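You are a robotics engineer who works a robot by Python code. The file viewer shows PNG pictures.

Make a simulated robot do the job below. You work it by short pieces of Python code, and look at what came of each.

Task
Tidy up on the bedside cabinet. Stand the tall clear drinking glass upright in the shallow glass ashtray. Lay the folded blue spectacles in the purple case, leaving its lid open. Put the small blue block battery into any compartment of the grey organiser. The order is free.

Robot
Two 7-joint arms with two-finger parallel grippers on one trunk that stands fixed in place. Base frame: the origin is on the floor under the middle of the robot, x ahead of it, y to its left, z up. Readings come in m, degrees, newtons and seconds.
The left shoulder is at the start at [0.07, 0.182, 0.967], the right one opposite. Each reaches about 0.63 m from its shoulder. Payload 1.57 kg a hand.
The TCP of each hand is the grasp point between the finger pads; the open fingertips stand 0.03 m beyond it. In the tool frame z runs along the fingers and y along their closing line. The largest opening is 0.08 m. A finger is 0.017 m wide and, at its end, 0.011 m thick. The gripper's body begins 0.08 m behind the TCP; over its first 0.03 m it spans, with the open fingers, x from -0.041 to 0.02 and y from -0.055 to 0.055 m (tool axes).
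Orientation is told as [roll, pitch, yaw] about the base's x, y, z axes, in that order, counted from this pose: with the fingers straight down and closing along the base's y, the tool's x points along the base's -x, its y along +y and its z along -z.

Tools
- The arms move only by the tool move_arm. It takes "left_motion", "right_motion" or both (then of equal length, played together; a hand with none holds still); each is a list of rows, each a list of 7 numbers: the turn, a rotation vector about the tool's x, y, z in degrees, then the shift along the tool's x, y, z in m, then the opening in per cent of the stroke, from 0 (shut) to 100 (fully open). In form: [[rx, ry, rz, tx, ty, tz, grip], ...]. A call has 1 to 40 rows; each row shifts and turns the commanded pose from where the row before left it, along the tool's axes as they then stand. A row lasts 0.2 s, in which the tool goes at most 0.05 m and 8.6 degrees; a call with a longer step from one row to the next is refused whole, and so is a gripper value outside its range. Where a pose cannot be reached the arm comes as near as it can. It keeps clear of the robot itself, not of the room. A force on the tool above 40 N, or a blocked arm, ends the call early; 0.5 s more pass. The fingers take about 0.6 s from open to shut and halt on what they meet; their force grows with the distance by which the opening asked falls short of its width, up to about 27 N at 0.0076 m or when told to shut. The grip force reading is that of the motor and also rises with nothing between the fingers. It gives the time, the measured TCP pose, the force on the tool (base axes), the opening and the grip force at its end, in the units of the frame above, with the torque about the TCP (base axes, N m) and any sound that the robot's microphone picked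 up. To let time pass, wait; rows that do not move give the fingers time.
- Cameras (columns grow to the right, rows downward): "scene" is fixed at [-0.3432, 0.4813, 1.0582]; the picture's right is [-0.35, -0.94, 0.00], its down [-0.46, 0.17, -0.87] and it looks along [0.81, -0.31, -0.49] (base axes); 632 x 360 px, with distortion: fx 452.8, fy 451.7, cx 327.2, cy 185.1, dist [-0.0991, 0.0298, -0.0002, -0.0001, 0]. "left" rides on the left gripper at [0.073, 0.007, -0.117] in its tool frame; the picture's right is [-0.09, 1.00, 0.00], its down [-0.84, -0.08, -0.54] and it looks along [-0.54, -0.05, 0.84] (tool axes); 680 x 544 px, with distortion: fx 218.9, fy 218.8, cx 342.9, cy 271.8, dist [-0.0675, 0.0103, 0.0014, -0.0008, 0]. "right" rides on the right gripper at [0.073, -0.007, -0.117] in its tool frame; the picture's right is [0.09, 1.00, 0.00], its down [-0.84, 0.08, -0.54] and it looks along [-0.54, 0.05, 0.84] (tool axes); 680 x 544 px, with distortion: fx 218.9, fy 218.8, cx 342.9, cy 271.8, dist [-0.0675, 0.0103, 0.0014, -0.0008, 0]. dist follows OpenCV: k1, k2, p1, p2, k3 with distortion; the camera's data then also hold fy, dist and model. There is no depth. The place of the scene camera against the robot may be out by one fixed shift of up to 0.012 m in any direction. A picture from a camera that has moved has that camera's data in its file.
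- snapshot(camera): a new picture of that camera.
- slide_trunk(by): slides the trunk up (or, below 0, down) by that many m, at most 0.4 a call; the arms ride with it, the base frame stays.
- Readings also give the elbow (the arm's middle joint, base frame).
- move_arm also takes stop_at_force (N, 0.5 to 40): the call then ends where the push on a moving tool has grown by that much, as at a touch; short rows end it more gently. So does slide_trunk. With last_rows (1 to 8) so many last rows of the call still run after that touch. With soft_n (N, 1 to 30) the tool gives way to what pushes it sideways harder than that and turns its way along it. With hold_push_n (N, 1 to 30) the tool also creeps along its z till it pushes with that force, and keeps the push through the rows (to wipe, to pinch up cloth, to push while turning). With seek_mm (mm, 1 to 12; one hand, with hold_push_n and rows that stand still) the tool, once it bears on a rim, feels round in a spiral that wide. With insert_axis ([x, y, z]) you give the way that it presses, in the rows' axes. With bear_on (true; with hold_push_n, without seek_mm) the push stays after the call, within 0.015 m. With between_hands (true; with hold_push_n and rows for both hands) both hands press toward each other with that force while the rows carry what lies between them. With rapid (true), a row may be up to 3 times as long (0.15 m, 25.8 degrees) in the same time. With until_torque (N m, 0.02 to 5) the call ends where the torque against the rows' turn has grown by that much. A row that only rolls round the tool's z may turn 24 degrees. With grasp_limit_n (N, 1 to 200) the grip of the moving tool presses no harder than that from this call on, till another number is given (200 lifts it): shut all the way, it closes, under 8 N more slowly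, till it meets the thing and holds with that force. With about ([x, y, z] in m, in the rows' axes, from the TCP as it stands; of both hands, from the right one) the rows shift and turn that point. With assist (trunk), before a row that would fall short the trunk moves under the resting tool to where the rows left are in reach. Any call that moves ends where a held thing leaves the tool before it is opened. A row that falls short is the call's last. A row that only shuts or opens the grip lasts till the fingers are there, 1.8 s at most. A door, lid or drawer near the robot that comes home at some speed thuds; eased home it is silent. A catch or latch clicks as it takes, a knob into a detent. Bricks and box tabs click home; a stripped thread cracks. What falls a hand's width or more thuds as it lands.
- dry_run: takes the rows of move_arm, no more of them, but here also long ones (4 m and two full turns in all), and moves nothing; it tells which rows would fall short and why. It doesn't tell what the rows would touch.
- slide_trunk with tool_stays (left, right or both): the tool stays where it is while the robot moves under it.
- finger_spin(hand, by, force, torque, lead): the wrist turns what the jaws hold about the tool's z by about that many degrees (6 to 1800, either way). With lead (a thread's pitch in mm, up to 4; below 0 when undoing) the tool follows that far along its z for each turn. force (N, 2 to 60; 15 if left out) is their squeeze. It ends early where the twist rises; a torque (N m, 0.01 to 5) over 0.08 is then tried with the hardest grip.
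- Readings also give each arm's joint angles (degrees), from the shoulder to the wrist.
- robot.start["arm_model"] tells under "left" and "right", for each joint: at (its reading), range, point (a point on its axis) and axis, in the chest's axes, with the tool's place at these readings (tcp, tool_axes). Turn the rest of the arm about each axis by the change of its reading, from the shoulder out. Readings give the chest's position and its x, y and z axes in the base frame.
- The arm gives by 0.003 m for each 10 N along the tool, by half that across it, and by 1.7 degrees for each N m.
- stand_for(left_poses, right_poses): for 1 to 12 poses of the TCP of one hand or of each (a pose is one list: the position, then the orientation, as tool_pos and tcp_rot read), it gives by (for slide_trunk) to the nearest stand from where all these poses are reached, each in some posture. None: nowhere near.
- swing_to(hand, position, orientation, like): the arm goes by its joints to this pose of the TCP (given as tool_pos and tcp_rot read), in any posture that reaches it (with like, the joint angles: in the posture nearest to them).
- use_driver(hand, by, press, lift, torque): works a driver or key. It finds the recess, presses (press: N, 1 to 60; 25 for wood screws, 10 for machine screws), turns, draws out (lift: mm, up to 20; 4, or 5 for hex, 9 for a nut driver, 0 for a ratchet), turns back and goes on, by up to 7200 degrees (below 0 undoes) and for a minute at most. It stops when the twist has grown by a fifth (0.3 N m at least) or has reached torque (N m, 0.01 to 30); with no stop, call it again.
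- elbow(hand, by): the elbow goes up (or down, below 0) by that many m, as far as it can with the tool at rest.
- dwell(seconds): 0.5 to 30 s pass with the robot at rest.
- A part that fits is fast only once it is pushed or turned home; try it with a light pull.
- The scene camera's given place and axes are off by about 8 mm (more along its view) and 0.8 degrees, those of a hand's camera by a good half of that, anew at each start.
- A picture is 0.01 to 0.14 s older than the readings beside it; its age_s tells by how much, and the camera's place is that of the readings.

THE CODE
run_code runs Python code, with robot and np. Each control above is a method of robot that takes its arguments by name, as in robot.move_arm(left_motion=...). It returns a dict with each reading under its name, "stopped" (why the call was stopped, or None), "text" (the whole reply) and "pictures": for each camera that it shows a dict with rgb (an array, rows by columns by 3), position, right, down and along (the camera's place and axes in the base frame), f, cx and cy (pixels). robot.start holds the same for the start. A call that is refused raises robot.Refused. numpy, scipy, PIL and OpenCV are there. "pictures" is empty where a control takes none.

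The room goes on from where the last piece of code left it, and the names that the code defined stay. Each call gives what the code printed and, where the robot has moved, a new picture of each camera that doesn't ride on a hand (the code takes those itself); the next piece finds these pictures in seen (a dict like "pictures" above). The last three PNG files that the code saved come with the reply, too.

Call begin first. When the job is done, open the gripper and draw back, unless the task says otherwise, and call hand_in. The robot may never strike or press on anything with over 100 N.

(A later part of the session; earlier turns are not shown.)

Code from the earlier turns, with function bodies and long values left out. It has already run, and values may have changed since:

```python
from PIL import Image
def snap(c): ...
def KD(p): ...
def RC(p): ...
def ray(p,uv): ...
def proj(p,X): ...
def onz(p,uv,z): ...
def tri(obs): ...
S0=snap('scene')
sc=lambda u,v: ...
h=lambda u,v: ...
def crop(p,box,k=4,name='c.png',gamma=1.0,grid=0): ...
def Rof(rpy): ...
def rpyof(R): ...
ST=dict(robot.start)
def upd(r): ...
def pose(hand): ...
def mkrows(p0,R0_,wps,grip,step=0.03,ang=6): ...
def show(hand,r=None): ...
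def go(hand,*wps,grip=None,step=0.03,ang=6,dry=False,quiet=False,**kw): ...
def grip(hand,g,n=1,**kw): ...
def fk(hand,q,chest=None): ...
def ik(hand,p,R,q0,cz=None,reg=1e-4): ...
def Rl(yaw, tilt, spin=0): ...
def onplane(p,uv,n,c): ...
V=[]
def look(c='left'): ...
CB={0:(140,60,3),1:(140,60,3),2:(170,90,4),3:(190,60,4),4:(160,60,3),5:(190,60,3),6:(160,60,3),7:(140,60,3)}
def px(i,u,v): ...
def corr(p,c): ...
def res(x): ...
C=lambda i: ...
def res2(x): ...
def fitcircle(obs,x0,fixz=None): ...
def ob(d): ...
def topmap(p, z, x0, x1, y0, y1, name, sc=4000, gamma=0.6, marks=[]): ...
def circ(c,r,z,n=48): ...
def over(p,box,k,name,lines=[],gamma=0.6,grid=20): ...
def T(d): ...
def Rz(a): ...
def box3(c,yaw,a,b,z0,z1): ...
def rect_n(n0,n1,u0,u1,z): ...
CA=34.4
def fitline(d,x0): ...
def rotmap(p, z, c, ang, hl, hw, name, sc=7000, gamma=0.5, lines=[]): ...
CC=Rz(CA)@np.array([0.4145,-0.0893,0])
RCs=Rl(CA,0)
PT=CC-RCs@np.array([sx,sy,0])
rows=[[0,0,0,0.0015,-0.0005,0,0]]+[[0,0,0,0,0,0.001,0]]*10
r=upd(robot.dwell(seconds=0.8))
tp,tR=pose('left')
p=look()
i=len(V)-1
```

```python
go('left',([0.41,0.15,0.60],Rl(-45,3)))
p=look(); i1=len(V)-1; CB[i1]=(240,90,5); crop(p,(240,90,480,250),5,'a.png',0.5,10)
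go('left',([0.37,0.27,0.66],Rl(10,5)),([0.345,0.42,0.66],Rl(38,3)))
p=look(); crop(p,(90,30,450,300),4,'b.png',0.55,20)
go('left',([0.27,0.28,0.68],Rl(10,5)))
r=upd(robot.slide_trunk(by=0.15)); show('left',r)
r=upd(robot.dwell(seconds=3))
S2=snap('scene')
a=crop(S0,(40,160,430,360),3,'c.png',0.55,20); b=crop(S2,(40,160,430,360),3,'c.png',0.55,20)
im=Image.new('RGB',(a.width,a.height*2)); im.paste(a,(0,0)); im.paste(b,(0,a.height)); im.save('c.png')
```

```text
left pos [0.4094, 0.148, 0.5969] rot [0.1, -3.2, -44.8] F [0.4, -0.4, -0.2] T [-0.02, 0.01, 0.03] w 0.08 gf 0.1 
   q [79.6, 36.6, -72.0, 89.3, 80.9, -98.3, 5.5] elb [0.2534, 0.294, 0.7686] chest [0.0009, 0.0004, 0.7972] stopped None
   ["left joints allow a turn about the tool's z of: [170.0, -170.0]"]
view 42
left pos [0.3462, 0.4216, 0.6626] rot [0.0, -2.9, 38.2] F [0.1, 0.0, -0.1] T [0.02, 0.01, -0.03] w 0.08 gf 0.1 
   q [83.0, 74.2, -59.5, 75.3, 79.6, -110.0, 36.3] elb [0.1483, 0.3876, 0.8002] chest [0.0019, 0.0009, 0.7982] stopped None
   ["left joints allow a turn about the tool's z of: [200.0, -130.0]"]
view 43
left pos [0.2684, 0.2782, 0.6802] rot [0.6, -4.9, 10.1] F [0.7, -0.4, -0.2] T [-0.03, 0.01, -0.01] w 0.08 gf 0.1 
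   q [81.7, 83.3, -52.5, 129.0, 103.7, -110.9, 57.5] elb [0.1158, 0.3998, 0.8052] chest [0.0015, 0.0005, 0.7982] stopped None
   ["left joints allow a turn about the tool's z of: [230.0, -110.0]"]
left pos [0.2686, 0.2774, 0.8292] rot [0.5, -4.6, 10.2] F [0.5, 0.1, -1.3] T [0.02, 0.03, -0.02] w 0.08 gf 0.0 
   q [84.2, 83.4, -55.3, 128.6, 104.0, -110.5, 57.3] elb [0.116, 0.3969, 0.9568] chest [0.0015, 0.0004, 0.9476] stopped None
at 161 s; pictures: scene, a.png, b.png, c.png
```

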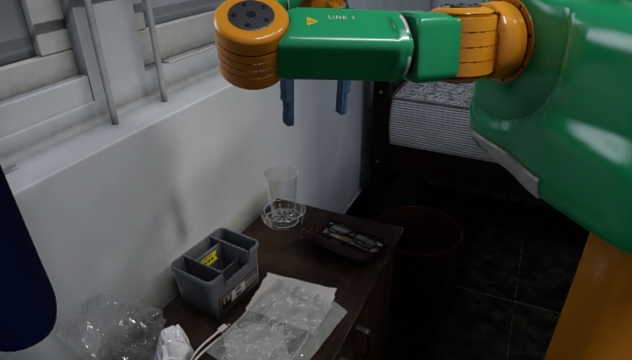

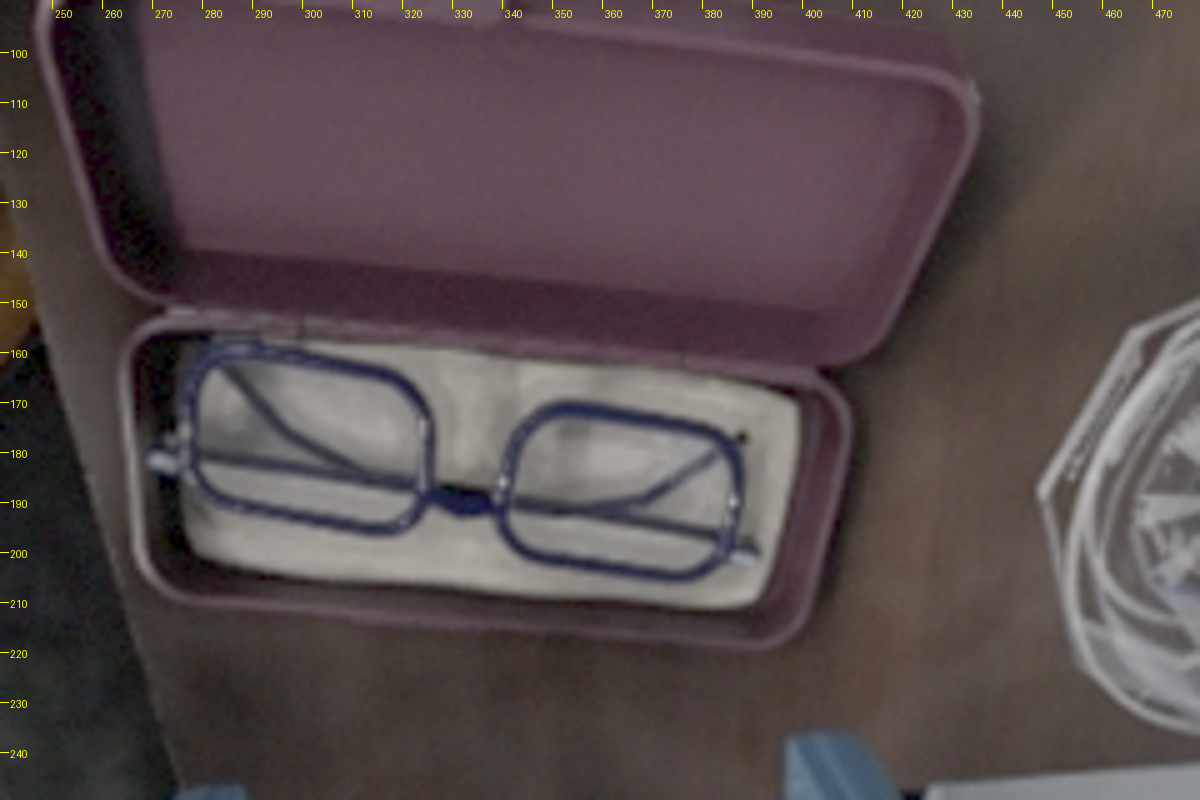

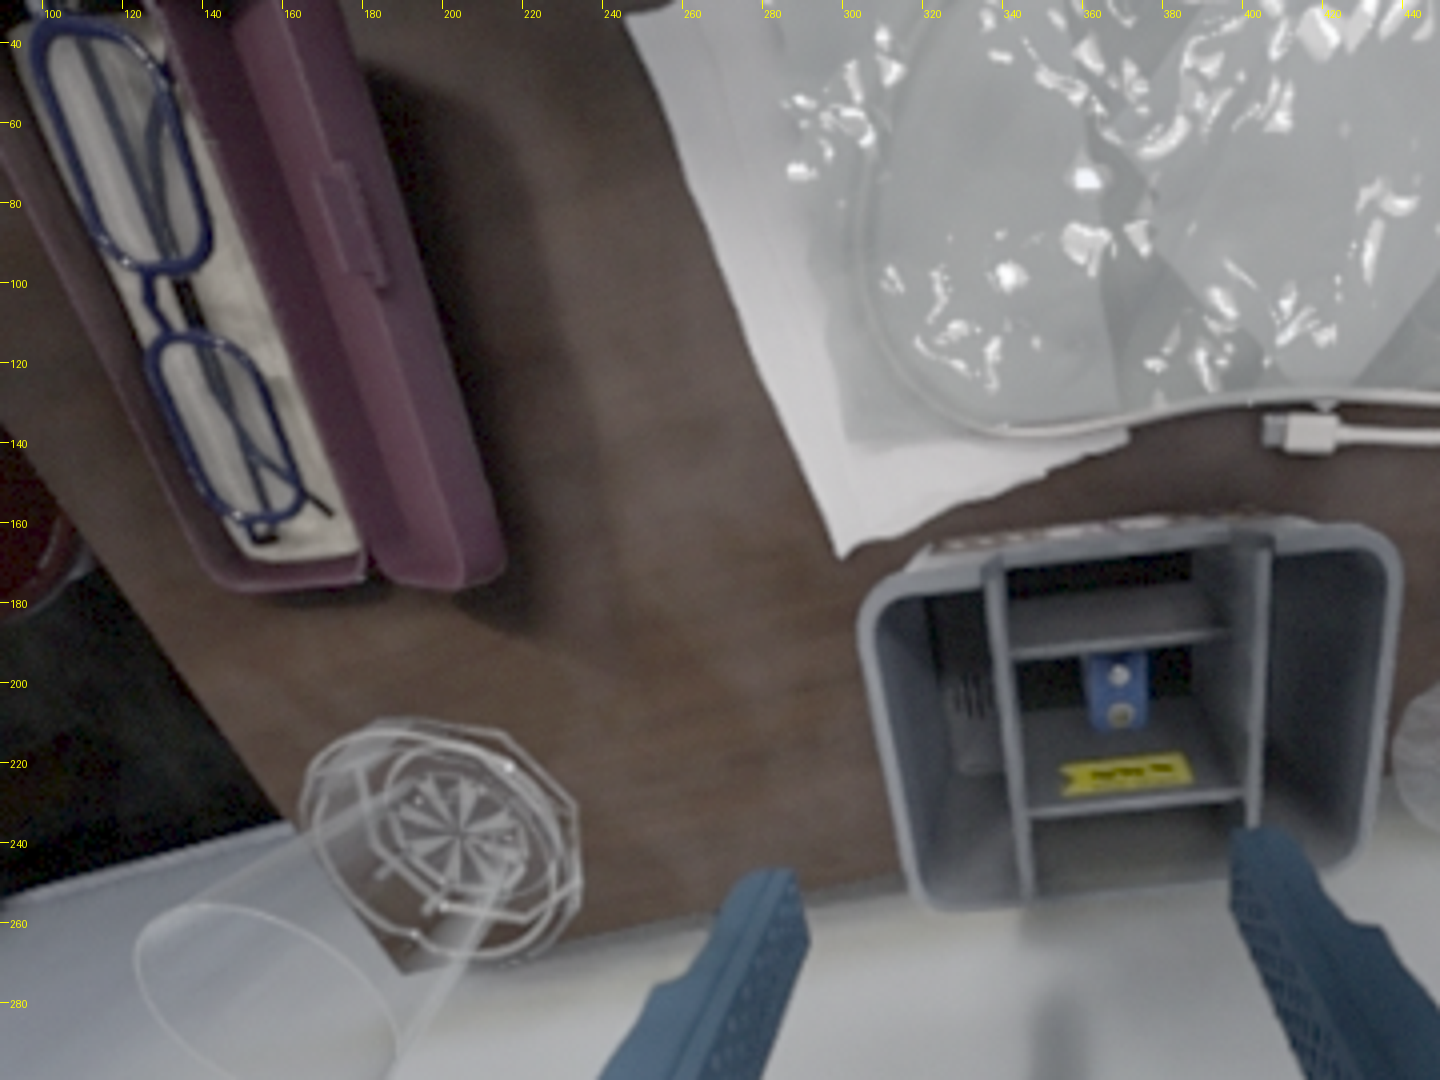

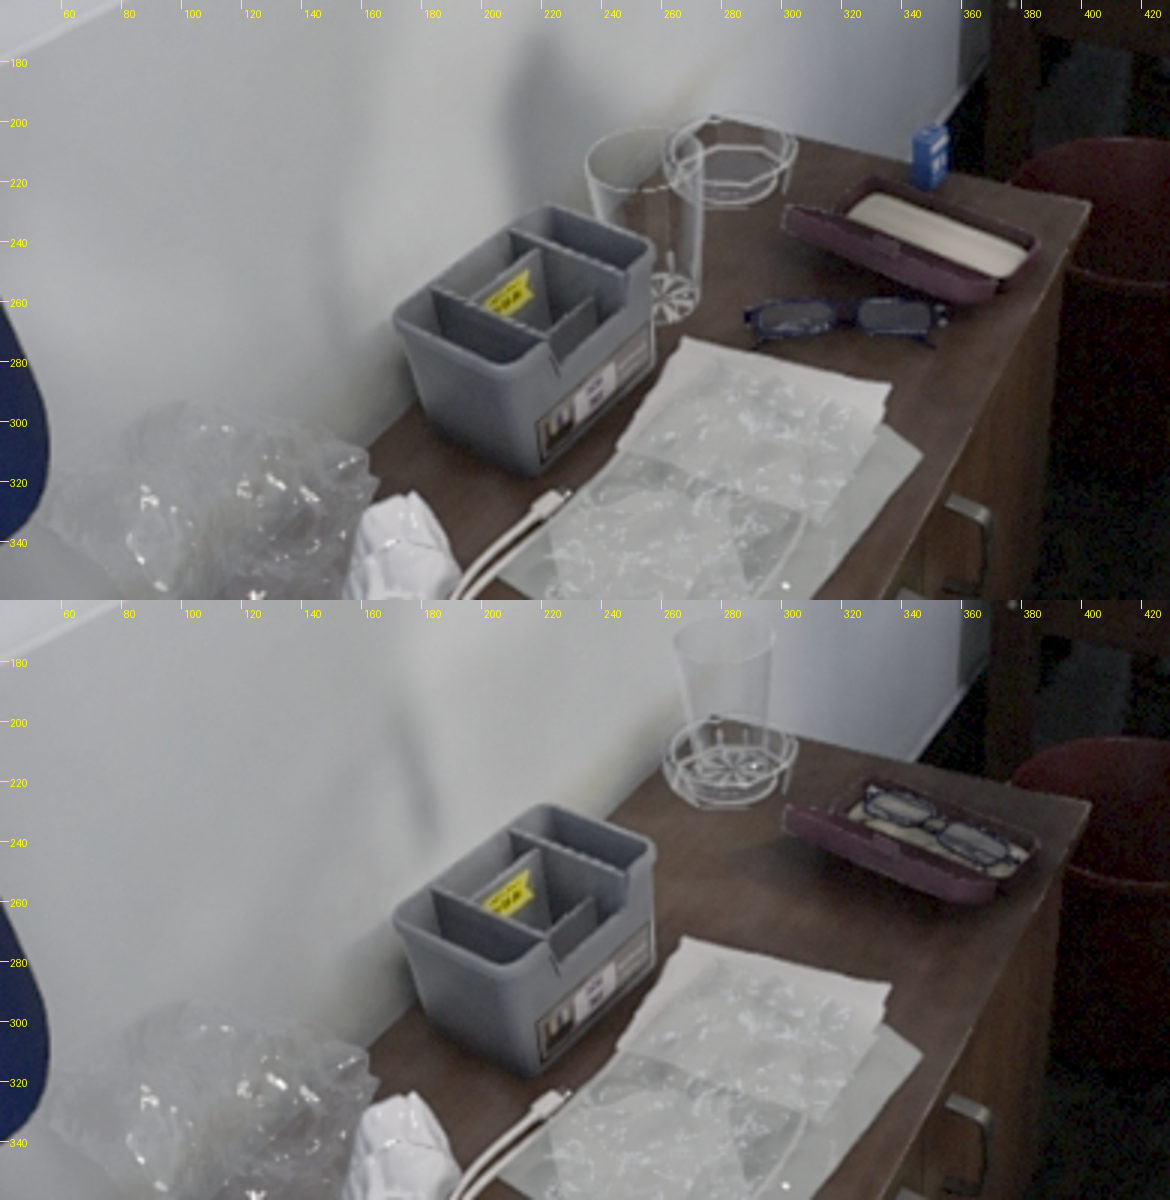

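```python
CB[40]=(250,60,4);CB[43]=(90,30,4);CB[17]=(220,60,4)
for nm,d in {'hingeR':{40:(299,160),41:(402,78),42:(163,461)},'hingeL':{40:(349,905),41:(430,776),42:(743,558),43:(256,535)},'bridge':{40:(332,610),41:(423,472),42:(465,505),43:(152,303)},'star':{17:(472,430),43:(461,832),31:(1120,737)}}.items():
    X,e=T(d); print(nm,X,Rz(-CA)@(X-CC),e)
print(fitcircle(ob({43:[(135,965),(165,920),(215,905),(300,930),(370,990),(398,1050),(160,1030)],17:[(333,745),(400,665),(500,641),(600,665),(650,735)]}),[.528,.273,.576,.038]))
print(ST['left_grip_width'],ST['right_grip_width'],ST['left_tool_pos'],ST['right_tool_pos'])
```

```text
hingeR [0.3371 0.1226 0.469 ] [-0.0671 -0.      0.469 ] [[2.2, 0.1], [-1.1, -0.8], [0.5, 0.3]]
hingeL [0.448  0.1875 0.4666] [ 0.0611 -0.0091  0.4666] [[-0.3, -1.4], [0.1, 0.6], [0.9, -0.8], [-1.0, -0.3]]
bridge [0.3917 0.1558 0.4721] [-0.0033 -0.0034  0.4721] [[1.3, 0.3], [-0.5, 0.4], [-0.3, 0.6], [0.3, -0.4]]
star [0.5332 0.2733 0.4559] [0.1799 0.0135 0.4559] [[0.0, 0.2], [-0.2, 0.2], [-0.5, -0.3]]
(array([0.5329, 0.2735, 0.5757, 0.0386]), np.float64(0.8801206143401754))
0.08 0.0799 [0.2698, 0.279, 0.83] [0.2633, -0.17, 0.7799]
at 161 s; pictures: none, as the robot has not moved
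```

Request:
hand_in()

```text
Handed in.
```

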